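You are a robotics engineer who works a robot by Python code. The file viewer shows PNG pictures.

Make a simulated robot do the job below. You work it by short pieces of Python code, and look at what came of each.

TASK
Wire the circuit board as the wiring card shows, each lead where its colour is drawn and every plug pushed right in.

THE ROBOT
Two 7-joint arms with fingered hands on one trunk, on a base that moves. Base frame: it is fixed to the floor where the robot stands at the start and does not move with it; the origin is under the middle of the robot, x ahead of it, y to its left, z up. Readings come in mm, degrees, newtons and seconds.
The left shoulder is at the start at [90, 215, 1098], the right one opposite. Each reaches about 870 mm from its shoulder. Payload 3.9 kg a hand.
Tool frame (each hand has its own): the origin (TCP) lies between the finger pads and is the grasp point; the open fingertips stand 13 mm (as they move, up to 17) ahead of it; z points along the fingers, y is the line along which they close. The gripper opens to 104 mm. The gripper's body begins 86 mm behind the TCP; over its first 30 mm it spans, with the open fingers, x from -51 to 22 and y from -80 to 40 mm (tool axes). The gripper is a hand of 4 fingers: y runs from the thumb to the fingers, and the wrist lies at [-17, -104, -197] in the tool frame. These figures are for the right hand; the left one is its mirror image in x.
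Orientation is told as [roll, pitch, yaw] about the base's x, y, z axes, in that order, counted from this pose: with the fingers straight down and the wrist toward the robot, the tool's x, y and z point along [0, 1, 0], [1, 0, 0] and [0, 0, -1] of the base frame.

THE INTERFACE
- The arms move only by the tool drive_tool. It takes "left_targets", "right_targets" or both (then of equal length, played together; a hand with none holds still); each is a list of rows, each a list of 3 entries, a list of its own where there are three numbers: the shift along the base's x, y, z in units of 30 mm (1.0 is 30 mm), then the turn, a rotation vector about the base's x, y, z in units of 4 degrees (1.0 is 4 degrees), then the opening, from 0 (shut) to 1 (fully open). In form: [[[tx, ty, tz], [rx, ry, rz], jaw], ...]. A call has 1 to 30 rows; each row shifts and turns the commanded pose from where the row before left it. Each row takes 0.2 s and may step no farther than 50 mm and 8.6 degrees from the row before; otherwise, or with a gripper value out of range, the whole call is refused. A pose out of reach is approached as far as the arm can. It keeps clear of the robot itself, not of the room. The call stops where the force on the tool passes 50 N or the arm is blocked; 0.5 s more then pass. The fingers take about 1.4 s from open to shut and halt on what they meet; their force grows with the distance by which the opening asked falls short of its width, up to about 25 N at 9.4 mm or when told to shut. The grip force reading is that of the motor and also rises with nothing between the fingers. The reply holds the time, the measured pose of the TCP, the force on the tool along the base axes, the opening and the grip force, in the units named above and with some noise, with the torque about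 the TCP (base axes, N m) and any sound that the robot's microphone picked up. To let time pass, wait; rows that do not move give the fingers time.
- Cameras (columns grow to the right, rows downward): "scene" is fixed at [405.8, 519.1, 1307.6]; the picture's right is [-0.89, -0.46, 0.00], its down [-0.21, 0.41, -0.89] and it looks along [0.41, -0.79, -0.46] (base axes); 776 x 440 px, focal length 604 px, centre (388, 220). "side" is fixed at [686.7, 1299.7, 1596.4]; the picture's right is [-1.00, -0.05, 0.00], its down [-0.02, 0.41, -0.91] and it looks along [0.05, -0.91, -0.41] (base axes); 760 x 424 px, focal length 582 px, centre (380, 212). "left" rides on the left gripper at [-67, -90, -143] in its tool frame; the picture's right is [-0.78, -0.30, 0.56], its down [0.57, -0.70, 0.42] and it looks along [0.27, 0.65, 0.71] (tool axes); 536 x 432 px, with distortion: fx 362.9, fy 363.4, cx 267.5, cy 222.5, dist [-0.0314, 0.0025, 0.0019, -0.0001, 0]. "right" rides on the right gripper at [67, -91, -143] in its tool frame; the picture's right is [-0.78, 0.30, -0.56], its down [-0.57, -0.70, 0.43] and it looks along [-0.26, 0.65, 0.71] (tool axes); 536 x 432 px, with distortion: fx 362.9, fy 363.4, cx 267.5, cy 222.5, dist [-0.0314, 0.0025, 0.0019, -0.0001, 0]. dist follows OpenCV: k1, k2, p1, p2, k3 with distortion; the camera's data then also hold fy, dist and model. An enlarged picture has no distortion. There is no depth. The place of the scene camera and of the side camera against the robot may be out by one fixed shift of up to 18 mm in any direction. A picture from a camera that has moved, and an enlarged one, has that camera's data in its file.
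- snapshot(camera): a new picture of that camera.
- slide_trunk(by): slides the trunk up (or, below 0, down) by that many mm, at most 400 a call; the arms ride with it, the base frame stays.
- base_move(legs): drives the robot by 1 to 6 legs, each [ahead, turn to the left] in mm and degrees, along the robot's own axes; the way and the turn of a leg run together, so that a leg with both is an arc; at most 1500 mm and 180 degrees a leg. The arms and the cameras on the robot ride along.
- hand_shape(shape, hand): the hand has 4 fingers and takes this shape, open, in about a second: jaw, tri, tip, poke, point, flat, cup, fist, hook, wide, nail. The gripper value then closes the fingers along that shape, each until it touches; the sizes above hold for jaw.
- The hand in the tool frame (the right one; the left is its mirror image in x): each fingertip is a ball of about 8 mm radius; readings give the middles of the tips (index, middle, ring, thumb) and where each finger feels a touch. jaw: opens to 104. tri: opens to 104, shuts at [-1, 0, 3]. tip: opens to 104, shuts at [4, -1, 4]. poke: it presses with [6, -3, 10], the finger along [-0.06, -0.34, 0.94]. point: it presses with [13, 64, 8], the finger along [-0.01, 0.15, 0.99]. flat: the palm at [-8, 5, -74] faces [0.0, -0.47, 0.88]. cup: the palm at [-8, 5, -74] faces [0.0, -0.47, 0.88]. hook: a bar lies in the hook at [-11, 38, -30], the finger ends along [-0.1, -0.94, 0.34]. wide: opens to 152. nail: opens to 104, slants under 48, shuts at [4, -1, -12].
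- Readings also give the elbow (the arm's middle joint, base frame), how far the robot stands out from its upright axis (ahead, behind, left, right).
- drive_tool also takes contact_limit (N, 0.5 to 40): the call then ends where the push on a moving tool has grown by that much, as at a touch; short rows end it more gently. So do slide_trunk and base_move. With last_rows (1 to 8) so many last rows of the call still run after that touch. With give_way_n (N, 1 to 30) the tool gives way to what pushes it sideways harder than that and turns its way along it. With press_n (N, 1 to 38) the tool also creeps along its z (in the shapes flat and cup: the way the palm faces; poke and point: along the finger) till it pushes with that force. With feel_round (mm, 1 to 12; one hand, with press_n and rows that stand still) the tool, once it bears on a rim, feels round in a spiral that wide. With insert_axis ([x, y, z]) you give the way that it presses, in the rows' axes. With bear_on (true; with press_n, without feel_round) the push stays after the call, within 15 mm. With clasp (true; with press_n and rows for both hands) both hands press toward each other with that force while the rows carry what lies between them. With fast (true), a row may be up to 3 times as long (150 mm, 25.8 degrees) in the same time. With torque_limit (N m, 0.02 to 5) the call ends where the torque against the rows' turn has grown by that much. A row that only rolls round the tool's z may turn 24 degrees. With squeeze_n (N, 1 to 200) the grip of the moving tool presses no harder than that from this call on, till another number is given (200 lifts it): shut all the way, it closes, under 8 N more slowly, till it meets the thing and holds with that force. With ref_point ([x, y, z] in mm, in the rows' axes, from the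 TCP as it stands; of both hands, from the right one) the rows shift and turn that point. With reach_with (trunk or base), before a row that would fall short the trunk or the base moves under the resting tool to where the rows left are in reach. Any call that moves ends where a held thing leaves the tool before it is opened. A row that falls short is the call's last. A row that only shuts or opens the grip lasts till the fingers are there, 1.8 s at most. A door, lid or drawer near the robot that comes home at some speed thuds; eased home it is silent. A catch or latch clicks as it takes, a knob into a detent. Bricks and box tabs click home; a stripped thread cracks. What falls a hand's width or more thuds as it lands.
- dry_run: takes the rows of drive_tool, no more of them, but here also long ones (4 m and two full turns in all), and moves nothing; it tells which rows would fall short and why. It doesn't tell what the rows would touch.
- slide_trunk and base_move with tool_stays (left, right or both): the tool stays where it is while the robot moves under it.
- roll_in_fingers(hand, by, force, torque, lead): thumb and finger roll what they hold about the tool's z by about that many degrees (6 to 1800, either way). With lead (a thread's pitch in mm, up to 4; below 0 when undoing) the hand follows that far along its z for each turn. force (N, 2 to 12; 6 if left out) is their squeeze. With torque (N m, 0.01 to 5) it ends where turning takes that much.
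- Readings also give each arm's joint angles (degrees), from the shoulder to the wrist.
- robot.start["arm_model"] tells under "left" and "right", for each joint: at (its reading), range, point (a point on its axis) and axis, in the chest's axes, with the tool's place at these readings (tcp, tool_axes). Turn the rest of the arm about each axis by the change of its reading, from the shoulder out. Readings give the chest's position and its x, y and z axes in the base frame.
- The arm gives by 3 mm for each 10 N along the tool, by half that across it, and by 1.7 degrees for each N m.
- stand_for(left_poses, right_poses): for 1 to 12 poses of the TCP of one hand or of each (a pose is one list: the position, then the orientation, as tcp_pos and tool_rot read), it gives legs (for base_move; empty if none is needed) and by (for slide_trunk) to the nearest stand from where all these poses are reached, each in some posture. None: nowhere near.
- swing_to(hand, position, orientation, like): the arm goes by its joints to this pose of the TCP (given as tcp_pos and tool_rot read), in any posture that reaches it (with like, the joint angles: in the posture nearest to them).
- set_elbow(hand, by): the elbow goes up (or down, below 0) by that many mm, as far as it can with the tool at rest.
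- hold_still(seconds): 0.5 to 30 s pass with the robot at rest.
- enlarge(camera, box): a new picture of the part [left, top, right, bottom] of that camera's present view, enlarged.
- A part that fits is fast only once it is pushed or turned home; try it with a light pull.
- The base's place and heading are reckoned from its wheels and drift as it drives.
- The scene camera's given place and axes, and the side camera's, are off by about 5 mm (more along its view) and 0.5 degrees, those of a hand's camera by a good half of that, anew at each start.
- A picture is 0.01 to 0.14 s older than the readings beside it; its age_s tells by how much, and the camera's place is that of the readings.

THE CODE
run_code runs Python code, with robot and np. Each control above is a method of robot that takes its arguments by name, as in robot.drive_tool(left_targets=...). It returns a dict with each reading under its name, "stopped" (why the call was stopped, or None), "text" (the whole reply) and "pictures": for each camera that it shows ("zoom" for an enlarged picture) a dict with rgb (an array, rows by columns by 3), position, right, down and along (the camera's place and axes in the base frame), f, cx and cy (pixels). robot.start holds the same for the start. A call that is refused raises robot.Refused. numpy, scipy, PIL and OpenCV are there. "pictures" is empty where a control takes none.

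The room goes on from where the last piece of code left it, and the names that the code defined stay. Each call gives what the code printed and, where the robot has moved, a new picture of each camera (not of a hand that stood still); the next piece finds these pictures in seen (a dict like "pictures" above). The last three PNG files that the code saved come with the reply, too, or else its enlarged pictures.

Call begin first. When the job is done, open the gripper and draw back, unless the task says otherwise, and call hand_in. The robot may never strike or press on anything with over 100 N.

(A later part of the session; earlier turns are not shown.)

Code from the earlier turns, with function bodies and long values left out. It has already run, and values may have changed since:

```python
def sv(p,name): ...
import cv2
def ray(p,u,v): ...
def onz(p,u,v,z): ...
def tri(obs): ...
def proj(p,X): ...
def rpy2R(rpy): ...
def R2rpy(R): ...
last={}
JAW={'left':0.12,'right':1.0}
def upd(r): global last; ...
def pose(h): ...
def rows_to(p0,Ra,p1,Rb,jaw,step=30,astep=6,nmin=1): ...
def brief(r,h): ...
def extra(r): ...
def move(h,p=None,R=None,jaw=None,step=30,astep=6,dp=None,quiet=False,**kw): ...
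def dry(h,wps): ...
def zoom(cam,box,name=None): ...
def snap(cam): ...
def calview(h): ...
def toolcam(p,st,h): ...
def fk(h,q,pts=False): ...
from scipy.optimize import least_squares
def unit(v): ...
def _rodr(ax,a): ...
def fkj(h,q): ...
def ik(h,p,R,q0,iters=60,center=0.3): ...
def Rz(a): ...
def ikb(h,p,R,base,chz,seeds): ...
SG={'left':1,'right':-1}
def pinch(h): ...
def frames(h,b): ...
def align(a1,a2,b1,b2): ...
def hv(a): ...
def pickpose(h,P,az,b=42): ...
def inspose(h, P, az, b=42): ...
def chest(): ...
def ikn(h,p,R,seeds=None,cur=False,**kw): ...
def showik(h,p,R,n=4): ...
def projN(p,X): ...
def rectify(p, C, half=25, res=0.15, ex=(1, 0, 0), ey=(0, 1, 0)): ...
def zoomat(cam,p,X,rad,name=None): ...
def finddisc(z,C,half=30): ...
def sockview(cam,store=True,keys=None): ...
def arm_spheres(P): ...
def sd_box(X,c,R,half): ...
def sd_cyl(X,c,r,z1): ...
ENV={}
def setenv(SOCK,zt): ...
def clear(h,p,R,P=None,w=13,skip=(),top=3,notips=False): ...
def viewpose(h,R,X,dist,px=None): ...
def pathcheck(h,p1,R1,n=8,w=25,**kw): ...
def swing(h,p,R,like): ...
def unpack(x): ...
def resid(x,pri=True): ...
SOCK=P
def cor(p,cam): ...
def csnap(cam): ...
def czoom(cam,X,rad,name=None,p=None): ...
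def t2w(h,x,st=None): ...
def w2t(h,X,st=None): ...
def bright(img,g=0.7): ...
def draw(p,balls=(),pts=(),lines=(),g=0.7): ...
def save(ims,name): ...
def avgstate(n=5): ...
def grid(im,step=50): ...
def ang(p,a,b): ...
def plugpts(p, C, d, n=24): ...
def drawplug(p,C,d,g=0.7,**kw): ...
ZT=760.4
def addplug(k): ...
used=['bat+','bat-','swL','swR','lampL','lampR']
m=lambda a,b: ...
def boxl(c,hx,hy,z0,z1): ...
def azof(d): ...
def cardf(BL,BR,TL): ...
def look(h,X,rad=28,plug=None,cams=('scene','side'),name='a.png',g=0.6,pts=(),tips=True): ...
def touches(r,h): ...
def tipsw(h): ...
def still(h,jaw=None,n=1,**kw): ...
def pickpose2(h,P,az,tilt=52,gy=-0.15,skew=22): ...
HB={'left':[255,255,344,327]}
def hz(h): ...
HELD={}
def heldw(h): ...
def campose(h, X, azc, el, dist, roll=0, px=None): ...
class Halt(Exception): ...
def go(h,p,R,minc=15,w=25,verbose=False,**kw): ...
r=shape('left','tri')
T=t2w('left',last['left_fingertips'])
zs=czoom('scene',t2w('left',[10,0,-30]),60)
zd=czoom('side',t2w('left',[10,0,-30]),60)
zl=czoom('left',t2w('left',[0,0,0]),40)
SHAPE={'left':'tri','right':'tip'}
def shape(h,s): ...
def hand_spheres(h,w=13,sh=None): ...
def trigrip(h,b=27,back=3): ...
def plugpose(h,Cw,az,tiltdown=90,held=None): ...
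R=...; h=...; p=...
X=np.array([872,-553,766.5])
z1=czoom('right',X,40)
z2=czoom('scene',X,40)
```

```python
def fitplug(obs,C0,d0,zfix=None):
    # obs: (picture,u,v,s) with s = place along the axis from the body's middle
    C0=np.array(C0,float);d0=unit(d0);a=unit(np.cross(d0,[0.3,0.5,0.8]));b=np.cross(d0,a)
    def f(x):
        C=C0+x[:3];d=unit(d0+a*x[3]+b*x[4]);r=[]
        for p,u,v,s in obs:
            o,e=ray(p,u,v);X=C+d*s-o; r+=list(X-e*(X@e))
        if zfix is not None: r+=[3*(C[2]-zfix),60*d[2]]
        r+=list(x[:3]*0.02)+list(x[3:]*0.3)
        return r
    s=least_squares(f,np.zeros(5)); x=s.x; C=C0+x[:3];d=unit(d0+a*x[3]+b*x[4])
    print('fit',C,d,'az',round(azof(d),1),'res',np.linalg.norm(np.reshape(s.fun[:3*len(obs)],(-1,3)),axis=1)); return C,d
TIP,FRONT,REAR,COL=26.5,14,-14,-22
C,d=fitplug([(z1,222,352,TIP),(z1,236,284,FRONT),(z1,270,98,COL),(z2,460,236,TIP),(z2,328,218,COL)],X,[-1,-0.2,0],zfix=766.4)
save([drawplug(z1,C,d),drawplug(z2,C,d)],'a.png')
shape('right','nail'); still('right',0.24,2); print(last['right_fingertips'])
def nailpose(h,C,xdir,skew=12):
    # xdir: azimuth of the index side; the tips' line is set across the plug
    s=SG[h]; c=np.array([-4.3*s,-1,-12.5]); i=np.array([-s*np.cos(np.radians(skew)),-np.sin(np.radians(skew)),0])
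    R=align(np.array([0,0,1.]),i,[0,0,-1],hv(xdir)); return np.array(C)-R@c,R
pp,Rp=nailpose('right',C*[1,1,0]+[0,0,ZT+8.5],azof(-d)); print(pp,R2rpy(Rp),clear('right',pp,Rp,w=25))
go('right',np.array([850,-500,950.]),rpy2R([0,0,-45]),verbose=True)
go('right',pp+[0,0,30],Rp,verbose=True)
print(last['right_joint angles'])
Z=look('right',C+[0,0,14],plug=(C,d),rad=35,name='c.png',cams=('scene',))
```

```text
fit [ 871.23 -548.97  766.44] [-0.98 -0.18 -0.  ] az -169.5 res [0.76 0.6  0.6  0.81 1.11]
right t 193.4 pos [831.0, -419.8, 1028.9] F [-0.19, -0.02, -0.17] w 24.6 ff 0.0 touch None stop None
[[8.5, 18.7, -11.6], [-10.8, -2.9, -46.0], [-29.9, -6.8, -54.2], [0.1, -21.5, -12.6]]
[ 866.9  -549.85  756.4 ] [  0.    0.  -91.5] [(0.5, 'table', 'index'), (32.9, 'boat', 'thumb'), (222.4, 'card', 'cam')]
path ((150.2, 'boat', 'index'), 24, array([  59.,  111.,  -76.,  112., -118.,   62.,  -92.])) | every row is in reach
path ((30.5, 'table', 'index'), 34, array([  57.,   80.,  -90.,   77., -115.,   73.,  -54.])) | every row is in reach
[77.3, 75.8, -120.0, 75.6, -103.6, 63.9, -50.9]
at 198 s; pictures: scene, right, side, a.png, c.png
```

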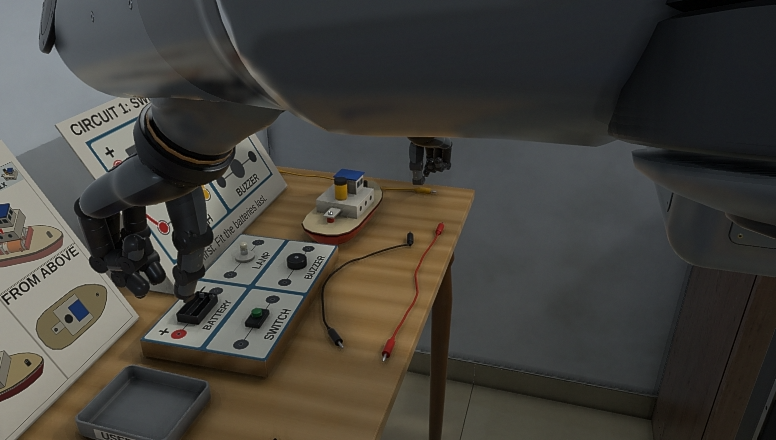

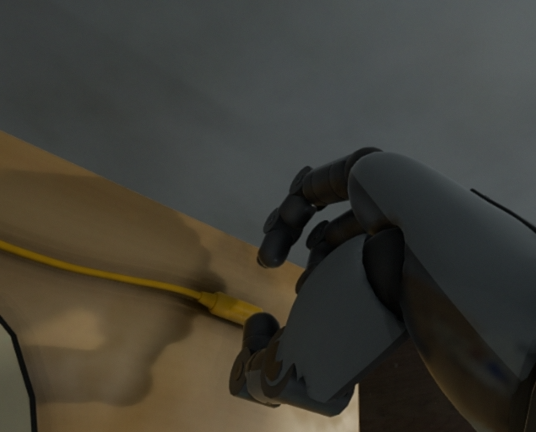

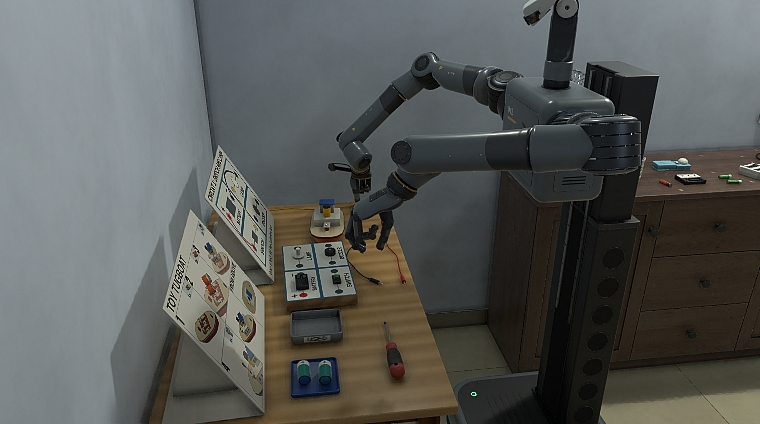

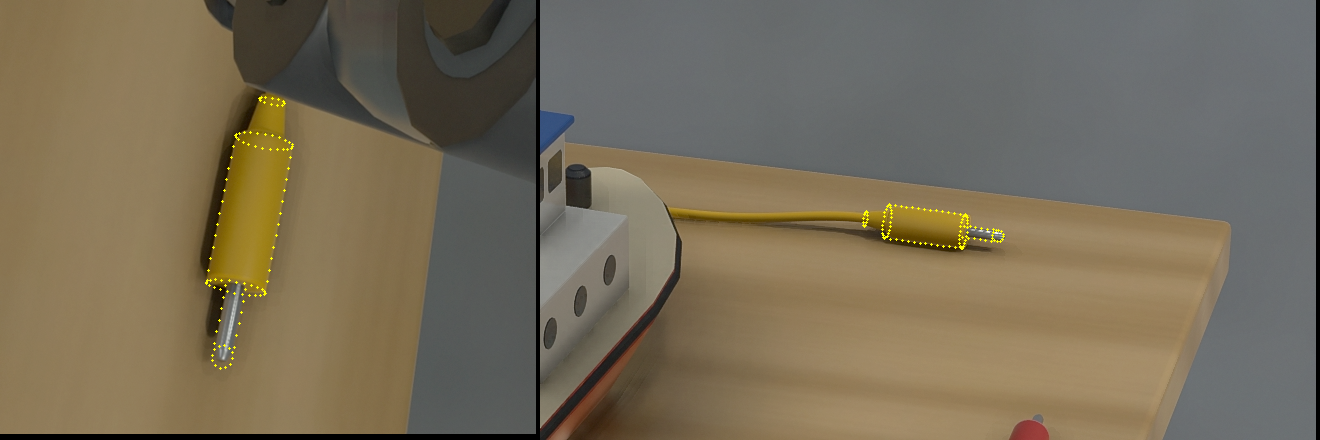

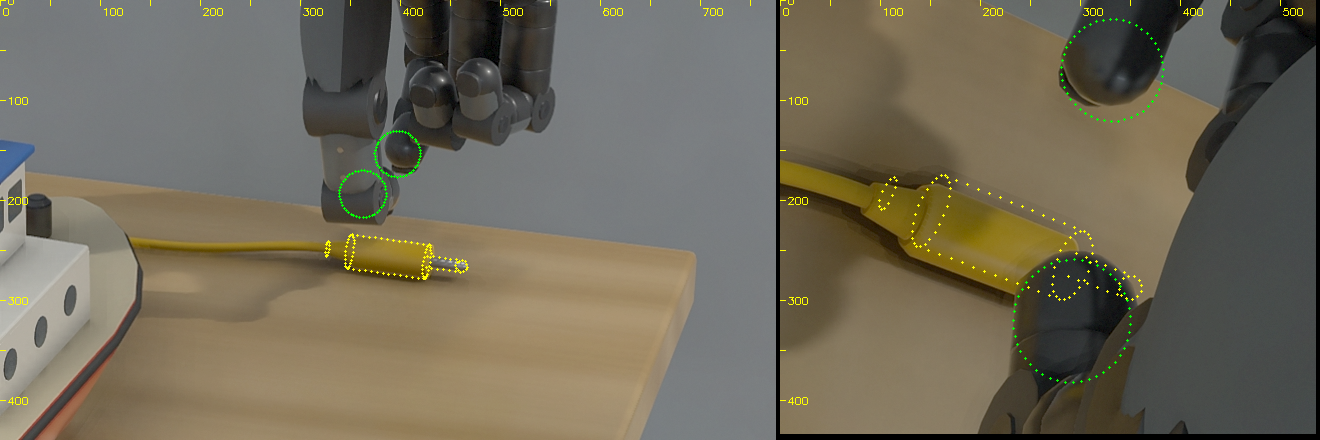

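```python
pp=pp+[1.5,0.8,0]
move('right',pp+[0,0,5],Rp,step=8,quiet=True,contact_limit=3)
r=still('right',None,12,press_n=3); print(tipsw('right'))
r=still('right',0.0,4,press_n=3,squeeze_n=5); print(tipsw('right'),last['right_fingertips'])
HB['right']=[192,240,281,312]
ims=[bright(hz('right')['rgb'],0.6)]
r=move('right',dp=[0,0,16],step=4); print(last['right_fingertips'])
still('right',None,4)
ims.append(bright(hz('right')['rgb'],0.6))
ims.append(bright(czoom('scene',C+[0,0,12],30)['rgb']))
save(ims,'a.png')
```

```text
right t 202.0 pos [868.5, -549.2, 754.2] F [-0.31, -0.05, 1.45] w 25.9 ff 0.1 touch [[10.5, 17.8, -4.7], None, None, [5.5, -15.2, -5.0]] stop None
(array([ 876.54, -568.04,  765.9 ]), array([ 869.13, -527.64,  767.49]))
right t 203.3 pos [868.3, -549.3, 754.1] F [0.13, 0.14, 3.32] w 7.7 ff 5.1 touch [[6.1, 2.2, -11.7], None, None, [4.4, -8.9, -8.8]] stop None
(array([ 876.09, -557.93,  766.44]), array([ 869.57, -534.05,  768.02])) [[8.0, 8.5, -12.3], [-11.0, -3.1, -47.0], [-29.6, -6.5, -55.3], [0.9, -15.2, -14.0]]
   > right_touch: [[5.0, 1.9, -12.2], -, -, [2.2, -8.0, -12.4]]
   > right joints allow a turn about the tool's z of: [80.0, -190.0]
right t 204.6 pos [867.4, -549.4, 770.3] rot [-0.1, -0.2, -91.2] F [0.7, -0.5, 1.0] w 6.2 ff 4.9 stop None
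[[8.0, 8.5, -12.3], [-10.8, -2.7, -54.6], [-29.8, -6.2, -62.1], [0.5, -13.5, -12.4]]
right t 205.5 pos [867.5, -549.4, 770.1] F [0.02, 0.17, 0.01] w 6.2 ff 4.7 touch [[6.0, 2.1, -11.9], None, None, [2.8, -8.2, -12.3]] stop None
at 206 s; pictures: scene, right, side, a.png
```

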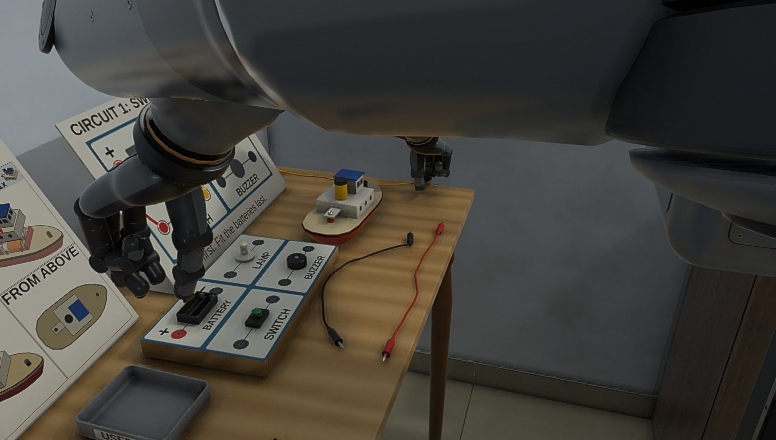

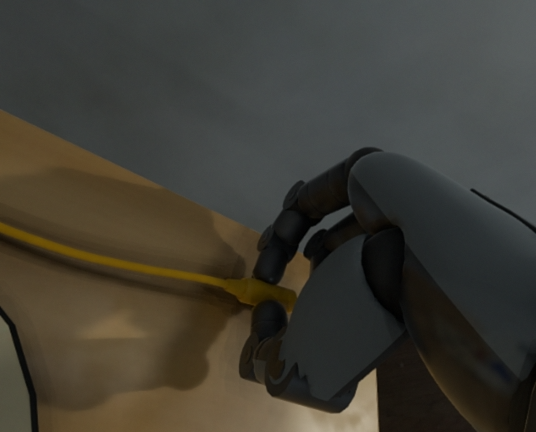

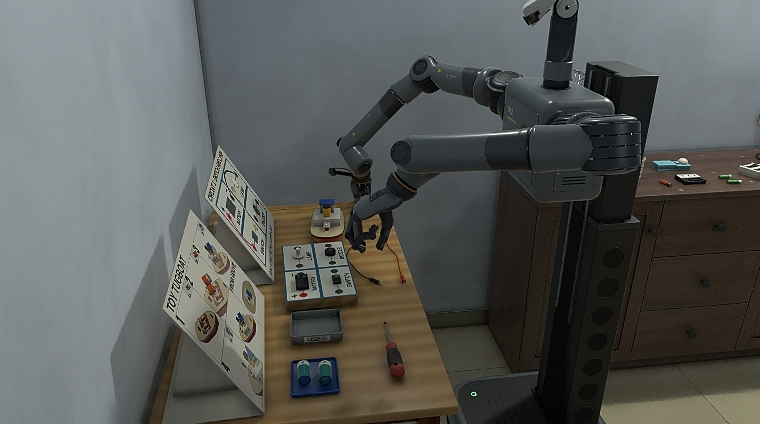

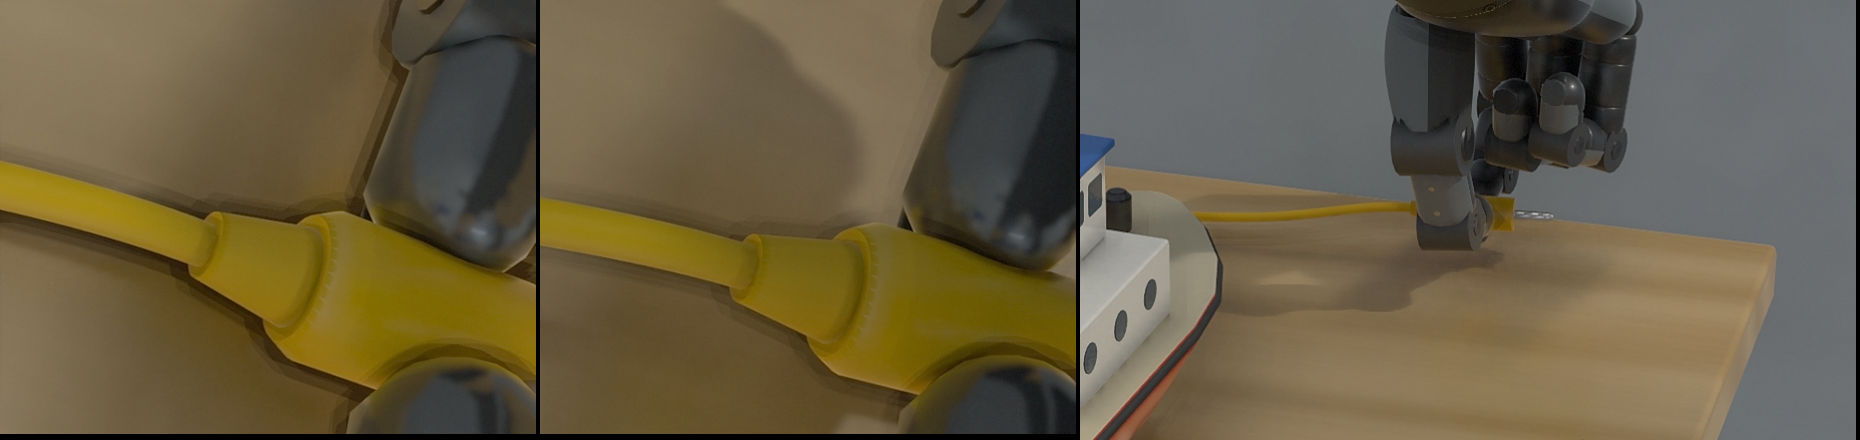

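```python
still('right',0.0,4,squeeze_n=8); print(last['right_fingertips'])
p0,Ra=pose('right')
go('right',p0+[10,0,120],Ra,minc=5,step=15,w=8)
go('right',np.array([880,-545,1030.]),Ra,step=15,w=8,verbose=True)
a=bright(snap('scene')['rgb'])
go('right',np.array([880,-540,1160.]),rpy2R([0,0,-80]),step=12,w=8,verbose=True)
still('right',None,5); print(last['right_joint angles'])
save(a,'a.png')
```

```text
right t 206.4 pos [867.5, -549.4, 770.1] F [-0.12, -0.02, 0.07] w 5.2 ff 8.0 touch [[6.5, 1.4, -11.9], None, None, [2.0, -7.8, -12.1]] stop None
[[8.0, 7.2, -11.8], [-10.4, -2.4, -57.2], [-30.5, -5.1, -64.5], [-0.4, -14.4, -13.7]]
path ((124.2, 'boat', 'thumb'), 19, array([  83.,   99.,  -88.,   90., -109.,   96.,  -70.])) | every row is in reach
path ((227.3, 'boat', 'thumb'), 11, array([  97.,  104.,  -85.,   90., -110.,  104.,  -89.])) | every row is in reach
right t 215.6 pos [880.0, -537.8, 1160.4] F [-0.24, -0.11, -0.15] w 5.0 ff 8.0 touch [[6.2, 1.6, -11.7], None, None, [1.8, -8.0, -11.3]] stop None
[113.1, 103.4, -102.0, 89.8, -108.9, 102.7, -88.9]
at 216 s; pictures: scene, right, side, a.png
```

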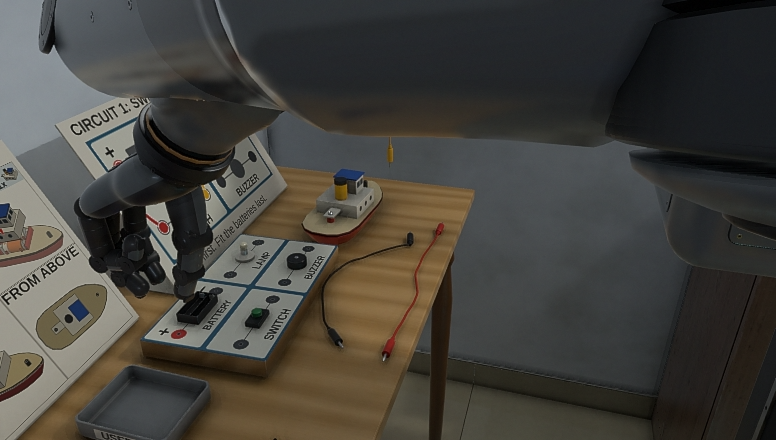

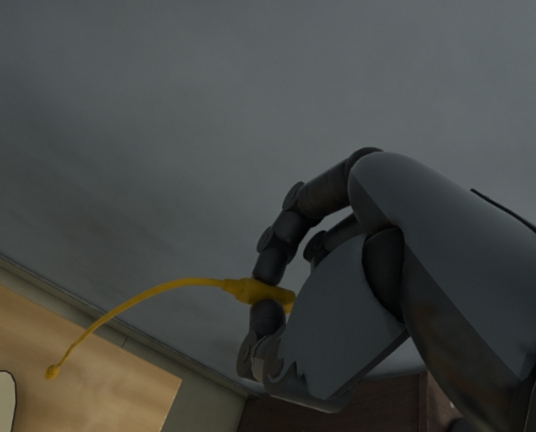

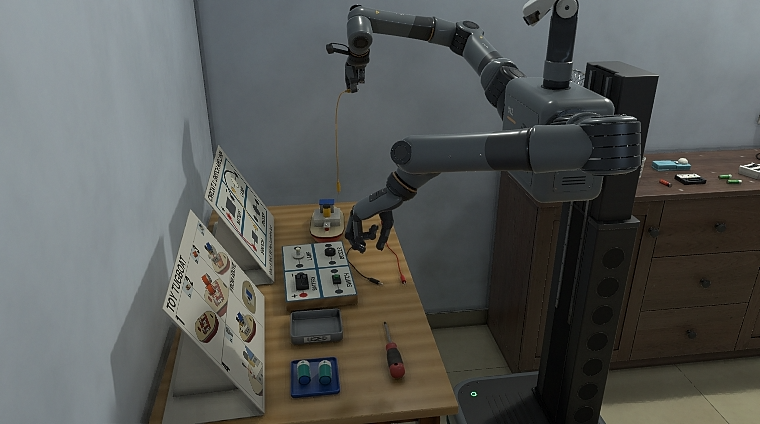

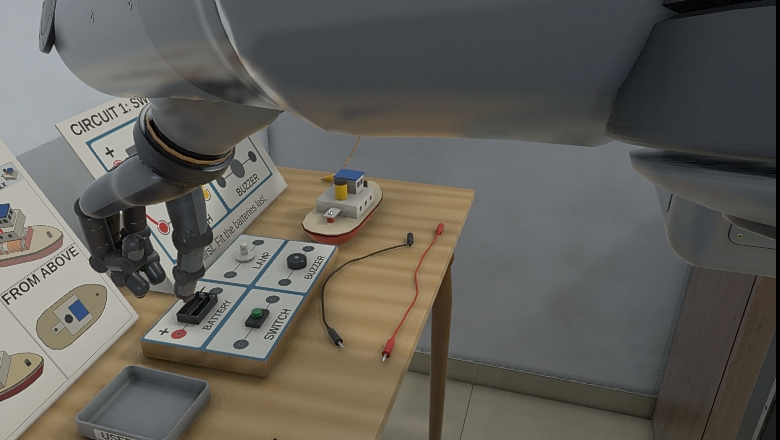

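```python
ps=csnap('scene');pd=csnap('side')
Bp,e=tri([(ps,390.5,154),(pd,338.5,186)]); print(Bp,e,w2t('right',Bp))
for P in ([800,-170,1220],[830,-150,1220],[830,-150,1190]):
  for rpy in ([0,0,-30],[0,0,-10],[0,-25,-10],[20,-20,0],[0,-40,0]):
    o=ikn('right',np.array(P,float),rpy2R(rpy),cur=True); print(P,rpy,[(round(m),q.round(0),P_[3].round(0)) for m,q,P_ in o])
for P in ([800,-100,890],[830,-80,890],[830,-80,1120]):
  for az in (-90,-70,-50):
    p,R=plugpose('left',P,az,held=trigrip('left')); o=ikn('left',p,R,cur=True); print(P,az,R2rpy(R).round(0),[(round(m),q.round(0),P_[3].round(0)) for m,q,P_ in o])
print(last['left_joint angles'])
```

```text
[ 929.71 -509.69  852.83] [1.0, 1.0] [ 53.33 -18.95 307.66]
[800, -170, 1220] [0, 0, -30] [(16, array([129.,  74., -96., 108., -88.,  99., -85.]), array([ 604., -460., 1411.]))]
[800, -170, 1220] [0, 0, -10] [(24, array([ 121.,   82.,  -86.,  113.,  -90.,   91., -104.]), array([ 598., -495., 1382.]))]
[800, -170, 1220] [0, -25, -10] [(14, array([ 125.,   82.,  -87.,  130., -111.,   93.,  -88.]), array([ 589., -495., 1392.]))]
[800, -170, 1220] [20, -20, 0] [(10, array([  96.,  105.,  -63.,  134., -102.,   60., -101.]), array([ 519., -572., 1327.]))]
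[800, -170, 1220] [0, -40, 0] [(0, array([ 117.,   89.,  -80.,  144., -129.,   88.,  -87.]), array([ 576., -524., 1366.]))]
[830, -150, 1220] [0, 0, -30] [(18, array([128.,  68., -97., 101., -88.,  97., -87.]), array([ 618., -435., 1415.]))]
[830, -150, 1220] [0, 0, -10] [(26, array([ 121.,   76.,  -88.,  106.,  -91.,   89., -105.]), array([ 615., -472., 1388.]))]
[830, -150, 1220] [0, -25, -10] [(21, array([ 125.,   76.,  -90.,  123., -113.,   90.,  -88.]), array([ 604., -472., 1400.]))]
[830, -150, 1220] [20, -20, 0] [(16, array([  99.,   97.,  -68.,  128., -107.,   61.,  -99.]), array([ 555., -555., 1331.]))]
[830, -150, 1220] [0, -40, 0] [(7, array([ 120.,   83.,  -86.,  137., -132.,   86.,  -86.]), array([ 595., -501., 1377.]))]
[830, -150, 1190] [0, 0, -30] [(20, array([125.,  68., -98., 104., -90.,  95., -84.]), array([ 625., -437., 1406.]))]
[830, -150, 1190] [0, 0, -10] [(28, array([ 118.,   76.,  -88.,  109.,  -94.,   87., -102.]), array([ 620., -474., 1379.]))]
[830, -150, 1190] [0, -25, -10] [(18, array([ 124.,   75.,  -93.,  126., -116.,   89.,  -84.]), array([ 611., -469., 1395.]))]
[830, -150, 1190] [20, -20, 0] [(13, array([  96.,   97.,  -69.,  131., -111.,   59.,  -96.]), array([ 557., -556., 1326.]))]
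[830, -150, 1190] [0, -40, 0] [(5, array([ 119.,   81.,  -91.,  139., -136.,   86.,  -80.]), array([ 603., -494., 1377.]))]
[800, -100, 890] -90 [-27.   0.   0.] [(32, array([  73.,   48.,  -83.,  105., -132.,   40.,  -91.]), array([ 559.,  297., 1183.]))]
[800, -100, 890] -70 [-27.   0.  20.] [(22, array([  89.,   40.,  -96.,  109., -142.,   55.,  -52.]), array([ 594.,  251., 1239.]))]
[800, -100, 890] -50 [-27.   0.  40.] [(33, array([ 105.,   26., -108.,  105., -131.,   65.,  -24.]), array([ 617.,  164., 1297.]))]
[830, -80, 890] -90 [-27.   0.   0.] [(39, array([  76.,   48.,  -85.,   99., -125.,   35.,  -98.]), array([ 561.,  297., 1194.]))]
[830, -80, 890] -70 [-27.   0.  20.] [(24, array([  85.,   43.,  -92.,  104., -140.,   52.,  -60.]), array([ 585.,  266., 1226.]))]
[830, -80, 890] -50 [-27.   0.  40.] [(32, array([ 101.,   30., -106.,  101., -132.,   62.,  -30.]), array([ 614.,  189., 1284.]))]
[830, -80, 1120] -90 [-27.   0.   0.] [(41, array([  95.,   59.,  -76.,  103.,  -93.,   49., -113.]), array([ 536.,  309., 1302.]))]
[830, -80, 1120] -70 [-27.   0.  20.] [(37, array([ 105.,   56.,  -82.,  107., -105.,   60.,  -80.]), array([ 542.,  285., 1339.]))]
[830, -80, 1120] -50 [-27.   0.  40.] [(39, array([ 115.,   49.,  -89.,  105., -106.,   72.,  -56.]), array([ 553.,  240., 1376.]))]
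[85.6, 96.3, -87.2, 116.9, -101.0, 47.6, -139.6]
at 216 s; pictures: none, as the robot has not moved
```

```python
go('right',np.array([850,-500,1215.]),rpy2R([0,0,-70]),step=12,astep=3,w=8)
go('right',np.array([830,-330,1215.]),rpy2R([0,0,-35]),step=12,astep=3,w=8)
go('right',np.array([840,-160,1215.]),rpy2R([0,0,-5]),step=12,astep=3,w=8)
Bp=t2w('right',[53,-19,308]); print(Bp)
p,R=plugpose('left',Bp,-85,held=trigrip('left'))
go('left',p-hv(-85)*90+[0,0,10],R,jaw=0.45,verbose=True)
upd(robot.hold_still(seconds=3))
Z=look('left',Bp,rad=45,tips=False)
```

```text
[ 825.82 -102.67  907.73]
path ((104.4, 'sw', 'mid'), 27, array([  73.,   61.,  -81.,  107., -123.,   36., -100.])) | every row is in reach
at 231 s; pictures: scene, right, left, side, a.png, b.png
```

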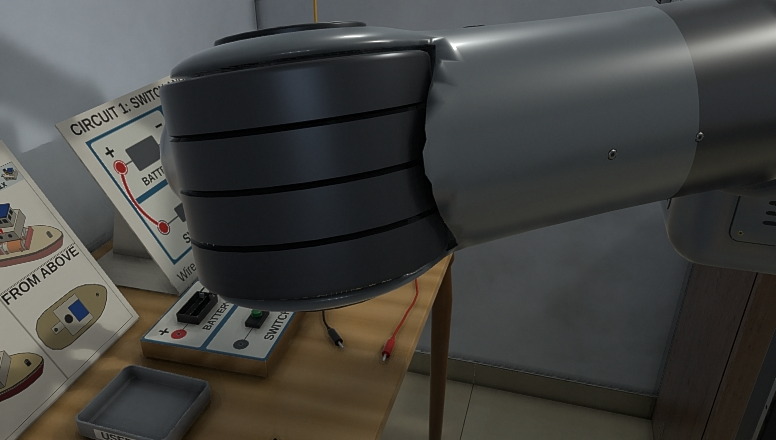

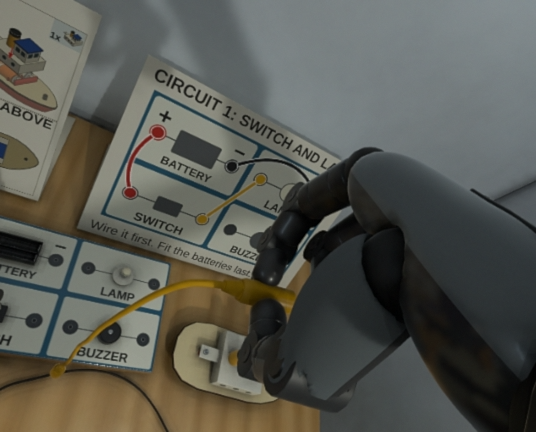

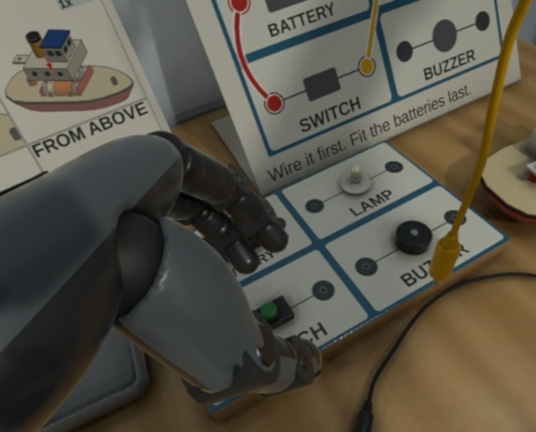

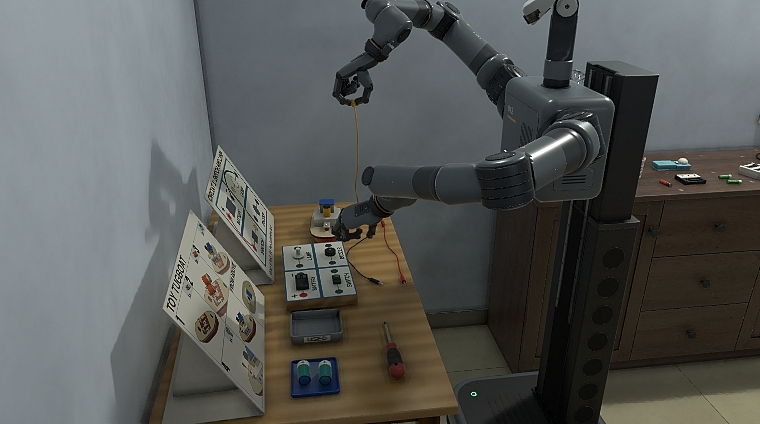

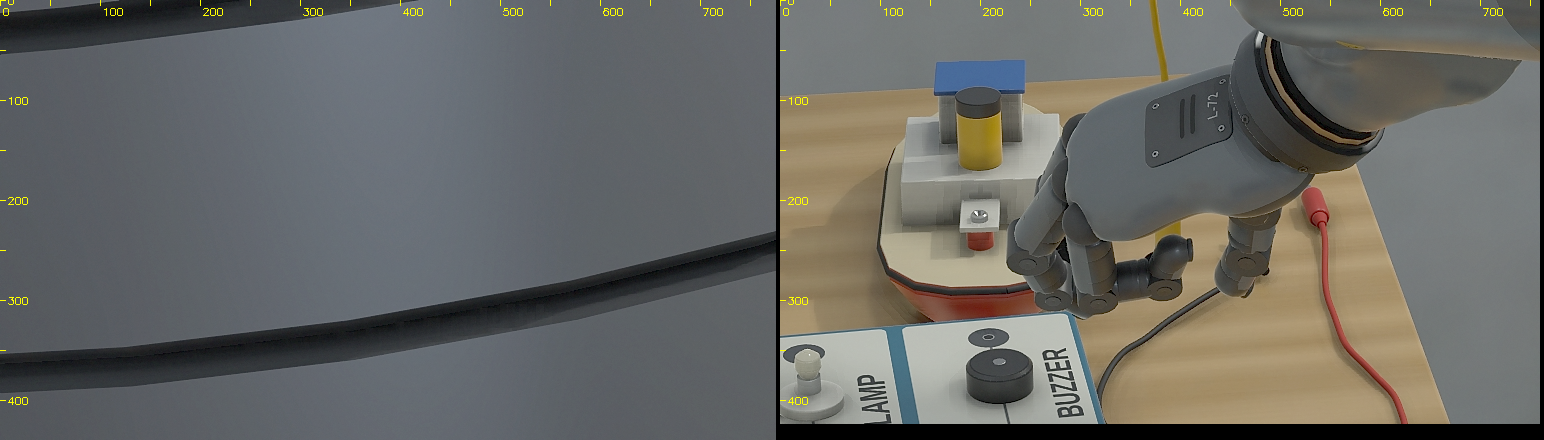

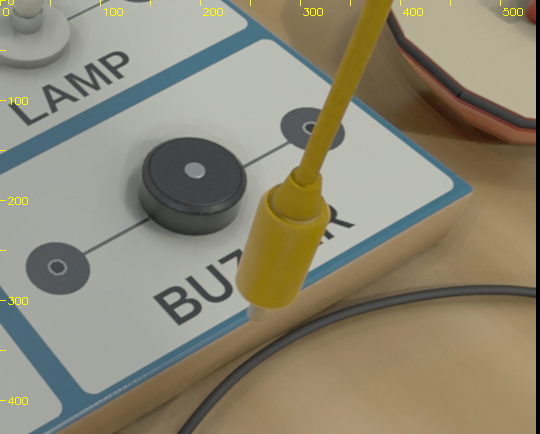

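```python
def mask(rgb,col):
    a=np.asarray(rgb).astype(float)+1; r,g,b=a[...,0],a[...,1],a[...,2]
    if col=='y': return (b/r<0.33)&(g/r>0.65)&(r>35)
    if col=='r': return (g/r<0.45)&(r>35)
for i in range(4):
    z=czoom('left',Bp,45); m_=mask(z['rgb'],'y'); m_=cv2.erode(m_.astype('uint8'),np.ones((35,35)))>0; print(np.argwhere(m_).mean(0)); upd(robot.hold_still(seconds=0.5+0.13*i))
zl=czoom('left',Bp,45); zr=czoom('right',Bp,45)
save([grid(bright(zl['rgb'])),grid(bright(zr['rgb']))],'a.png')
```

```text
[242.1  282.99]
[242.01 283.16]
[241.89 283.24]
[241.85 283.09]
at 234 s; pictures: scene, side, a.png
```

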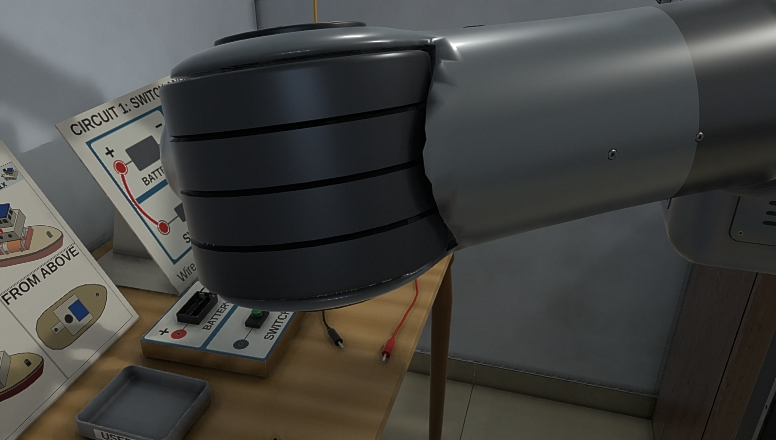

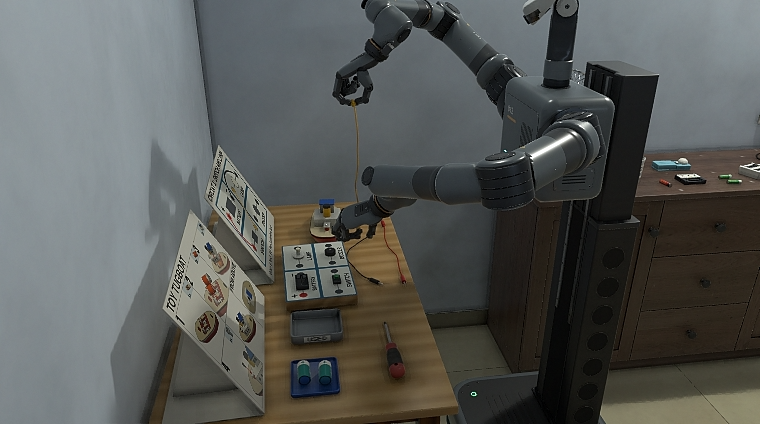

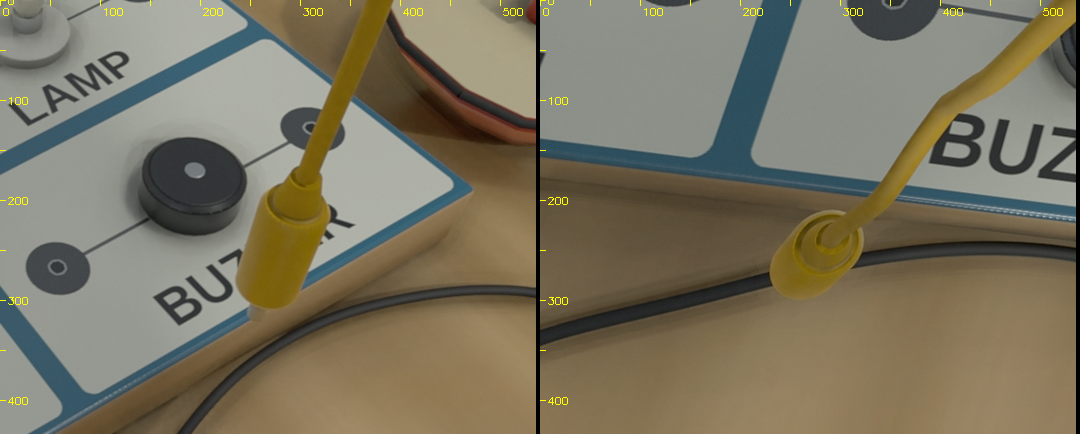

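```python
C,d=fitplug([(zl,305,179,COL),(zl,297,208,REAR),(zl,268,283,FRONT),(zl,257,314,TIP),(zr,296,235,COL),(zr,290,242,REAR),(zr,260,270,FRONT)],Bp,[0,0,-1])
save([drawplug(zl,C,d),drawplug(zr,C,d)],'c.png')
def graspR(h,C,d,az,held):
    c,dt=held; g=np.array([-SG[h],0,0.]); R=align(dt,g,d,hv(az)); return np.array(C)-R@c,R
G=trigrip('left',27,3)
p,R=graspR('left',C,d,-85,G)
go('left',p-hv(-85)*35,R,jaw=0.36,step=15)
go('left',p,R,step=8); move('left',p,R,quiet=True)
T=t2w('left',last['left_fingertips'])
zl=czoom('left',C,35); zr=czoom('right',C,35)
save([grid(drawplug(z,C,d,balls=[(T[i],7) for i in (0,1,3)])) for z in (zl,zr)],'a.png')
print(w2t('left',C),last['left_fingertips'])
```

```text
fit [ 822.65 -106.87  899.45] [-0.01 -0.01 -1.  ] az -137.0 res [0.97 0.73 0.87 0.83 0.67 0.83 1.8 ]
[ 1.02 -1.86  5.96] [[-8.8, 25.7, 2.6], [10.6, 27.3, 4.4], [30.4, -7.6, -52.9], [-0.5, -27.4, 3.6]]
at 237 s; pictures: scene, left, side, c.png, a.png
```

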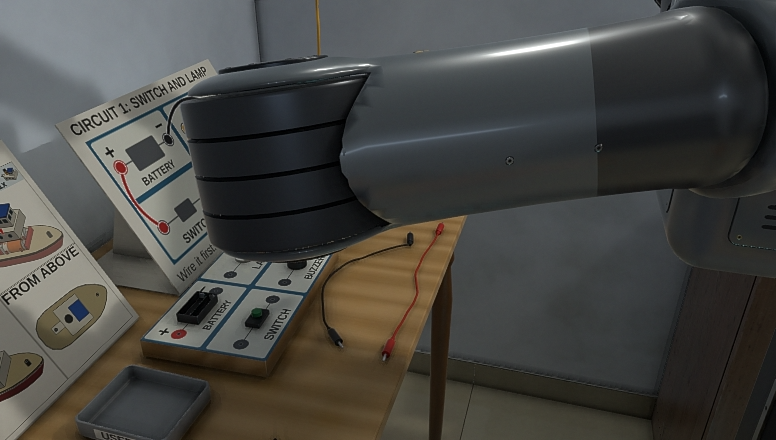

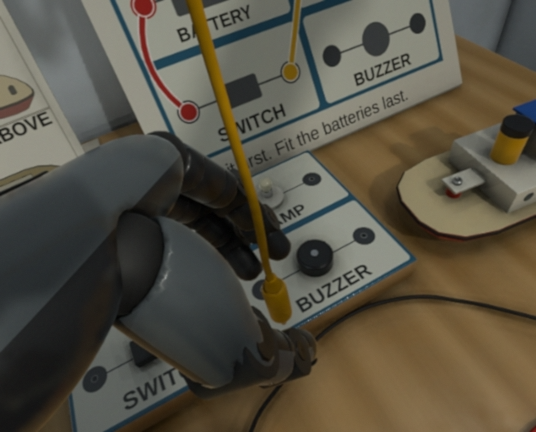

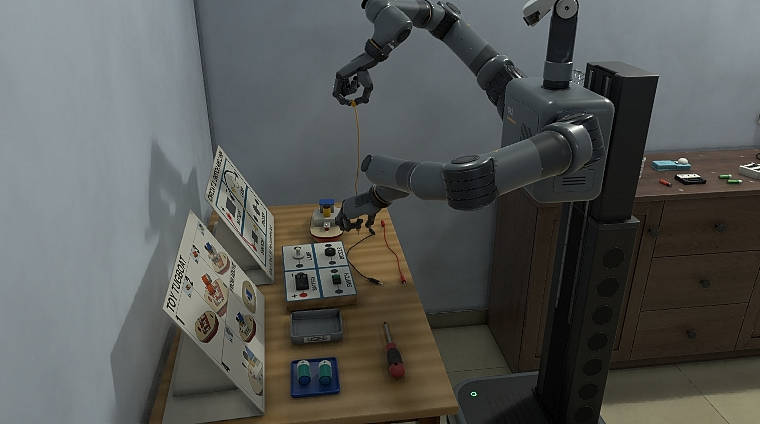

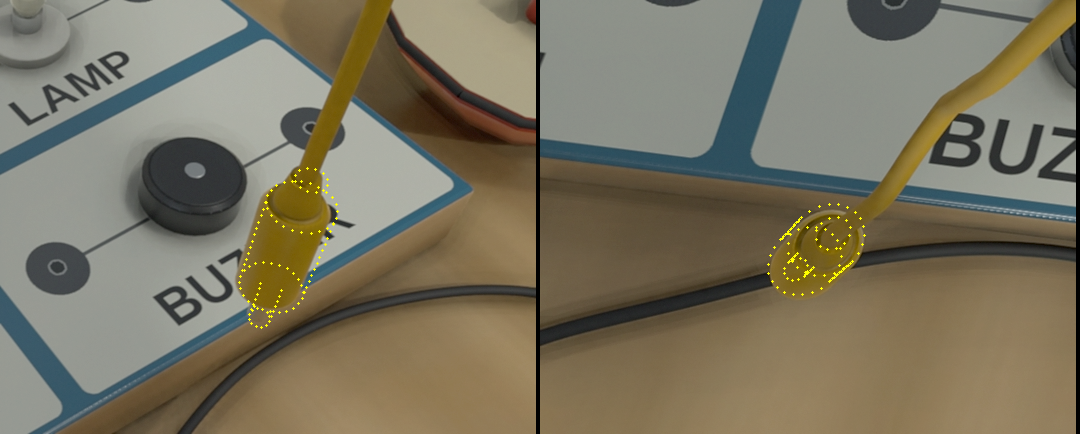

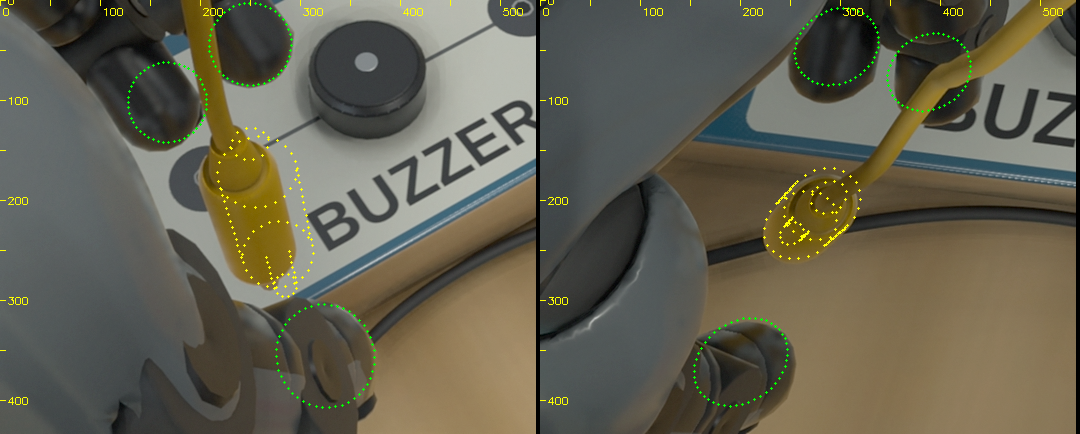

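```python
z0=Z['left']
C,d=fitplug([(z0,305,179,COL),(z0,297,208,REAR),(z0,268,283,FRONT),(z0,257,314,TIP),(zl,226,148,COL),(zl,235,170,REAR),(zl,265,258,FRONT)],C,[0,0,-1])
print(w2t('left',C),G)
save([drawplug(z,C,d) for z in (z0,zl,zr)],'c.png')
```

```text
fit [ 820.86 -104.19  903.73] [ 0.01 -0.04 -1.  ] az -72.8 res [0.1  0.46 0.32 0.22 0.13 0.58 0.63]
[ 1.58 -3.46  0.88] (array([ 2.36, -0.5 ,  6.17]), array([0.45, 0.  , 0.89]))
at 237 s; pictures: c.png
```

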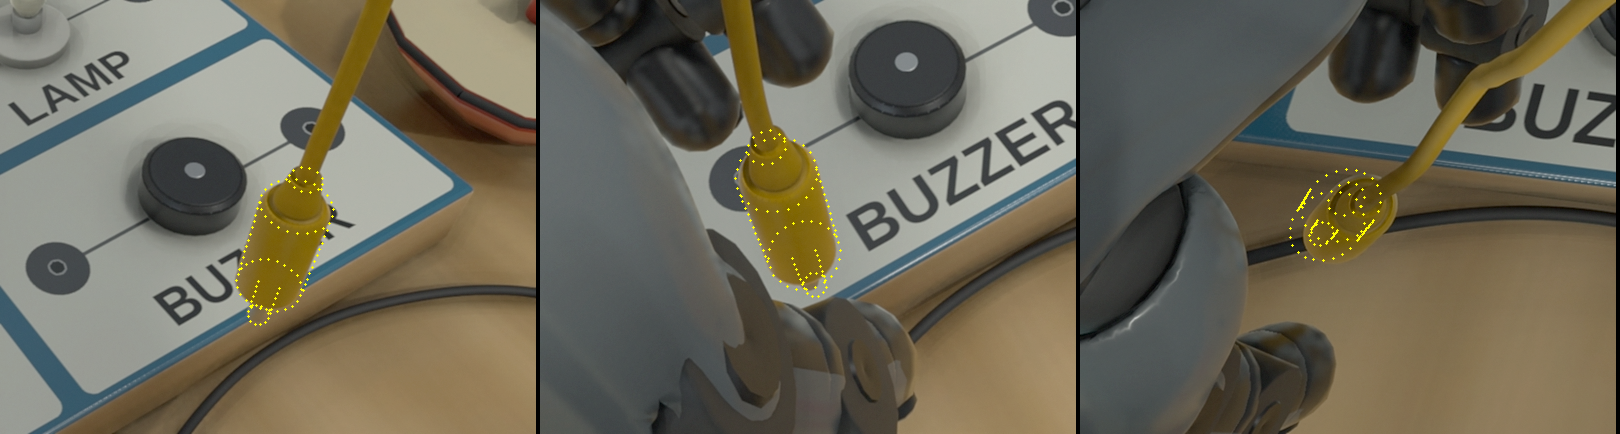

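```python
p,R=graspR('left',C,d,-85,G)
move('left',p,R,quiet=True); move('left',p,R,quiet=True,jaw=0.2); print(w2t('left',C))
ims=[bright(hz('left')['rgb'],0.6)]
still('left',0.0,5,squeeze_n=4); print(last['left_fingertips']); ims.append(bright(hz('left')['rgb'],0.6))
still('left',0.0,5,squeeze_n=12); print(last['left_fingertips']); ims.append(bright(hz('left')['rgb'],0.6))
save(ims,'a.png')
zl=czoom('left',C,30); zr=czoom('right',C,30)
save([grid(bright(z['rgb'],0.6)) for z in (zl,zr)],'b.png')
```

```text
[ 1.4  -0.44  6.87]
left t 240.9 pos [821.0, -102.0, 910.6] F [0.02, 0.2, -0.18] w 1.6 ff 2.7 touch [[-4.9, 5.2, 3.9], [6.2, 5.0, 8.6], None, [-0.2, -5.0, 4.8]] stop None
[[-8.4, 10.2, 4.8], [10.9, 7.4, 2.4], [30.4, -6.0, -59.3], [1.3, -13.0, 3.0]]
left t 242.4 pos [821.0, -102.0, 910.6] F [-0.06, 0.14, 0.2] w 1.6 ff 8.3 touch [[-3.6, 7.0, 2.8], [6.0, 2.2, 8.6], None, [0.6, -3.3, 3.6]] stop None
[[-7.7, 11.5, 3.5], [10.2, 5.7, 2.7], [29.9, -5.5, -64.2], [0.9, -9.8, 3.6]]
at 242 s; pictures: scene, left, side, a.png, b.png
```

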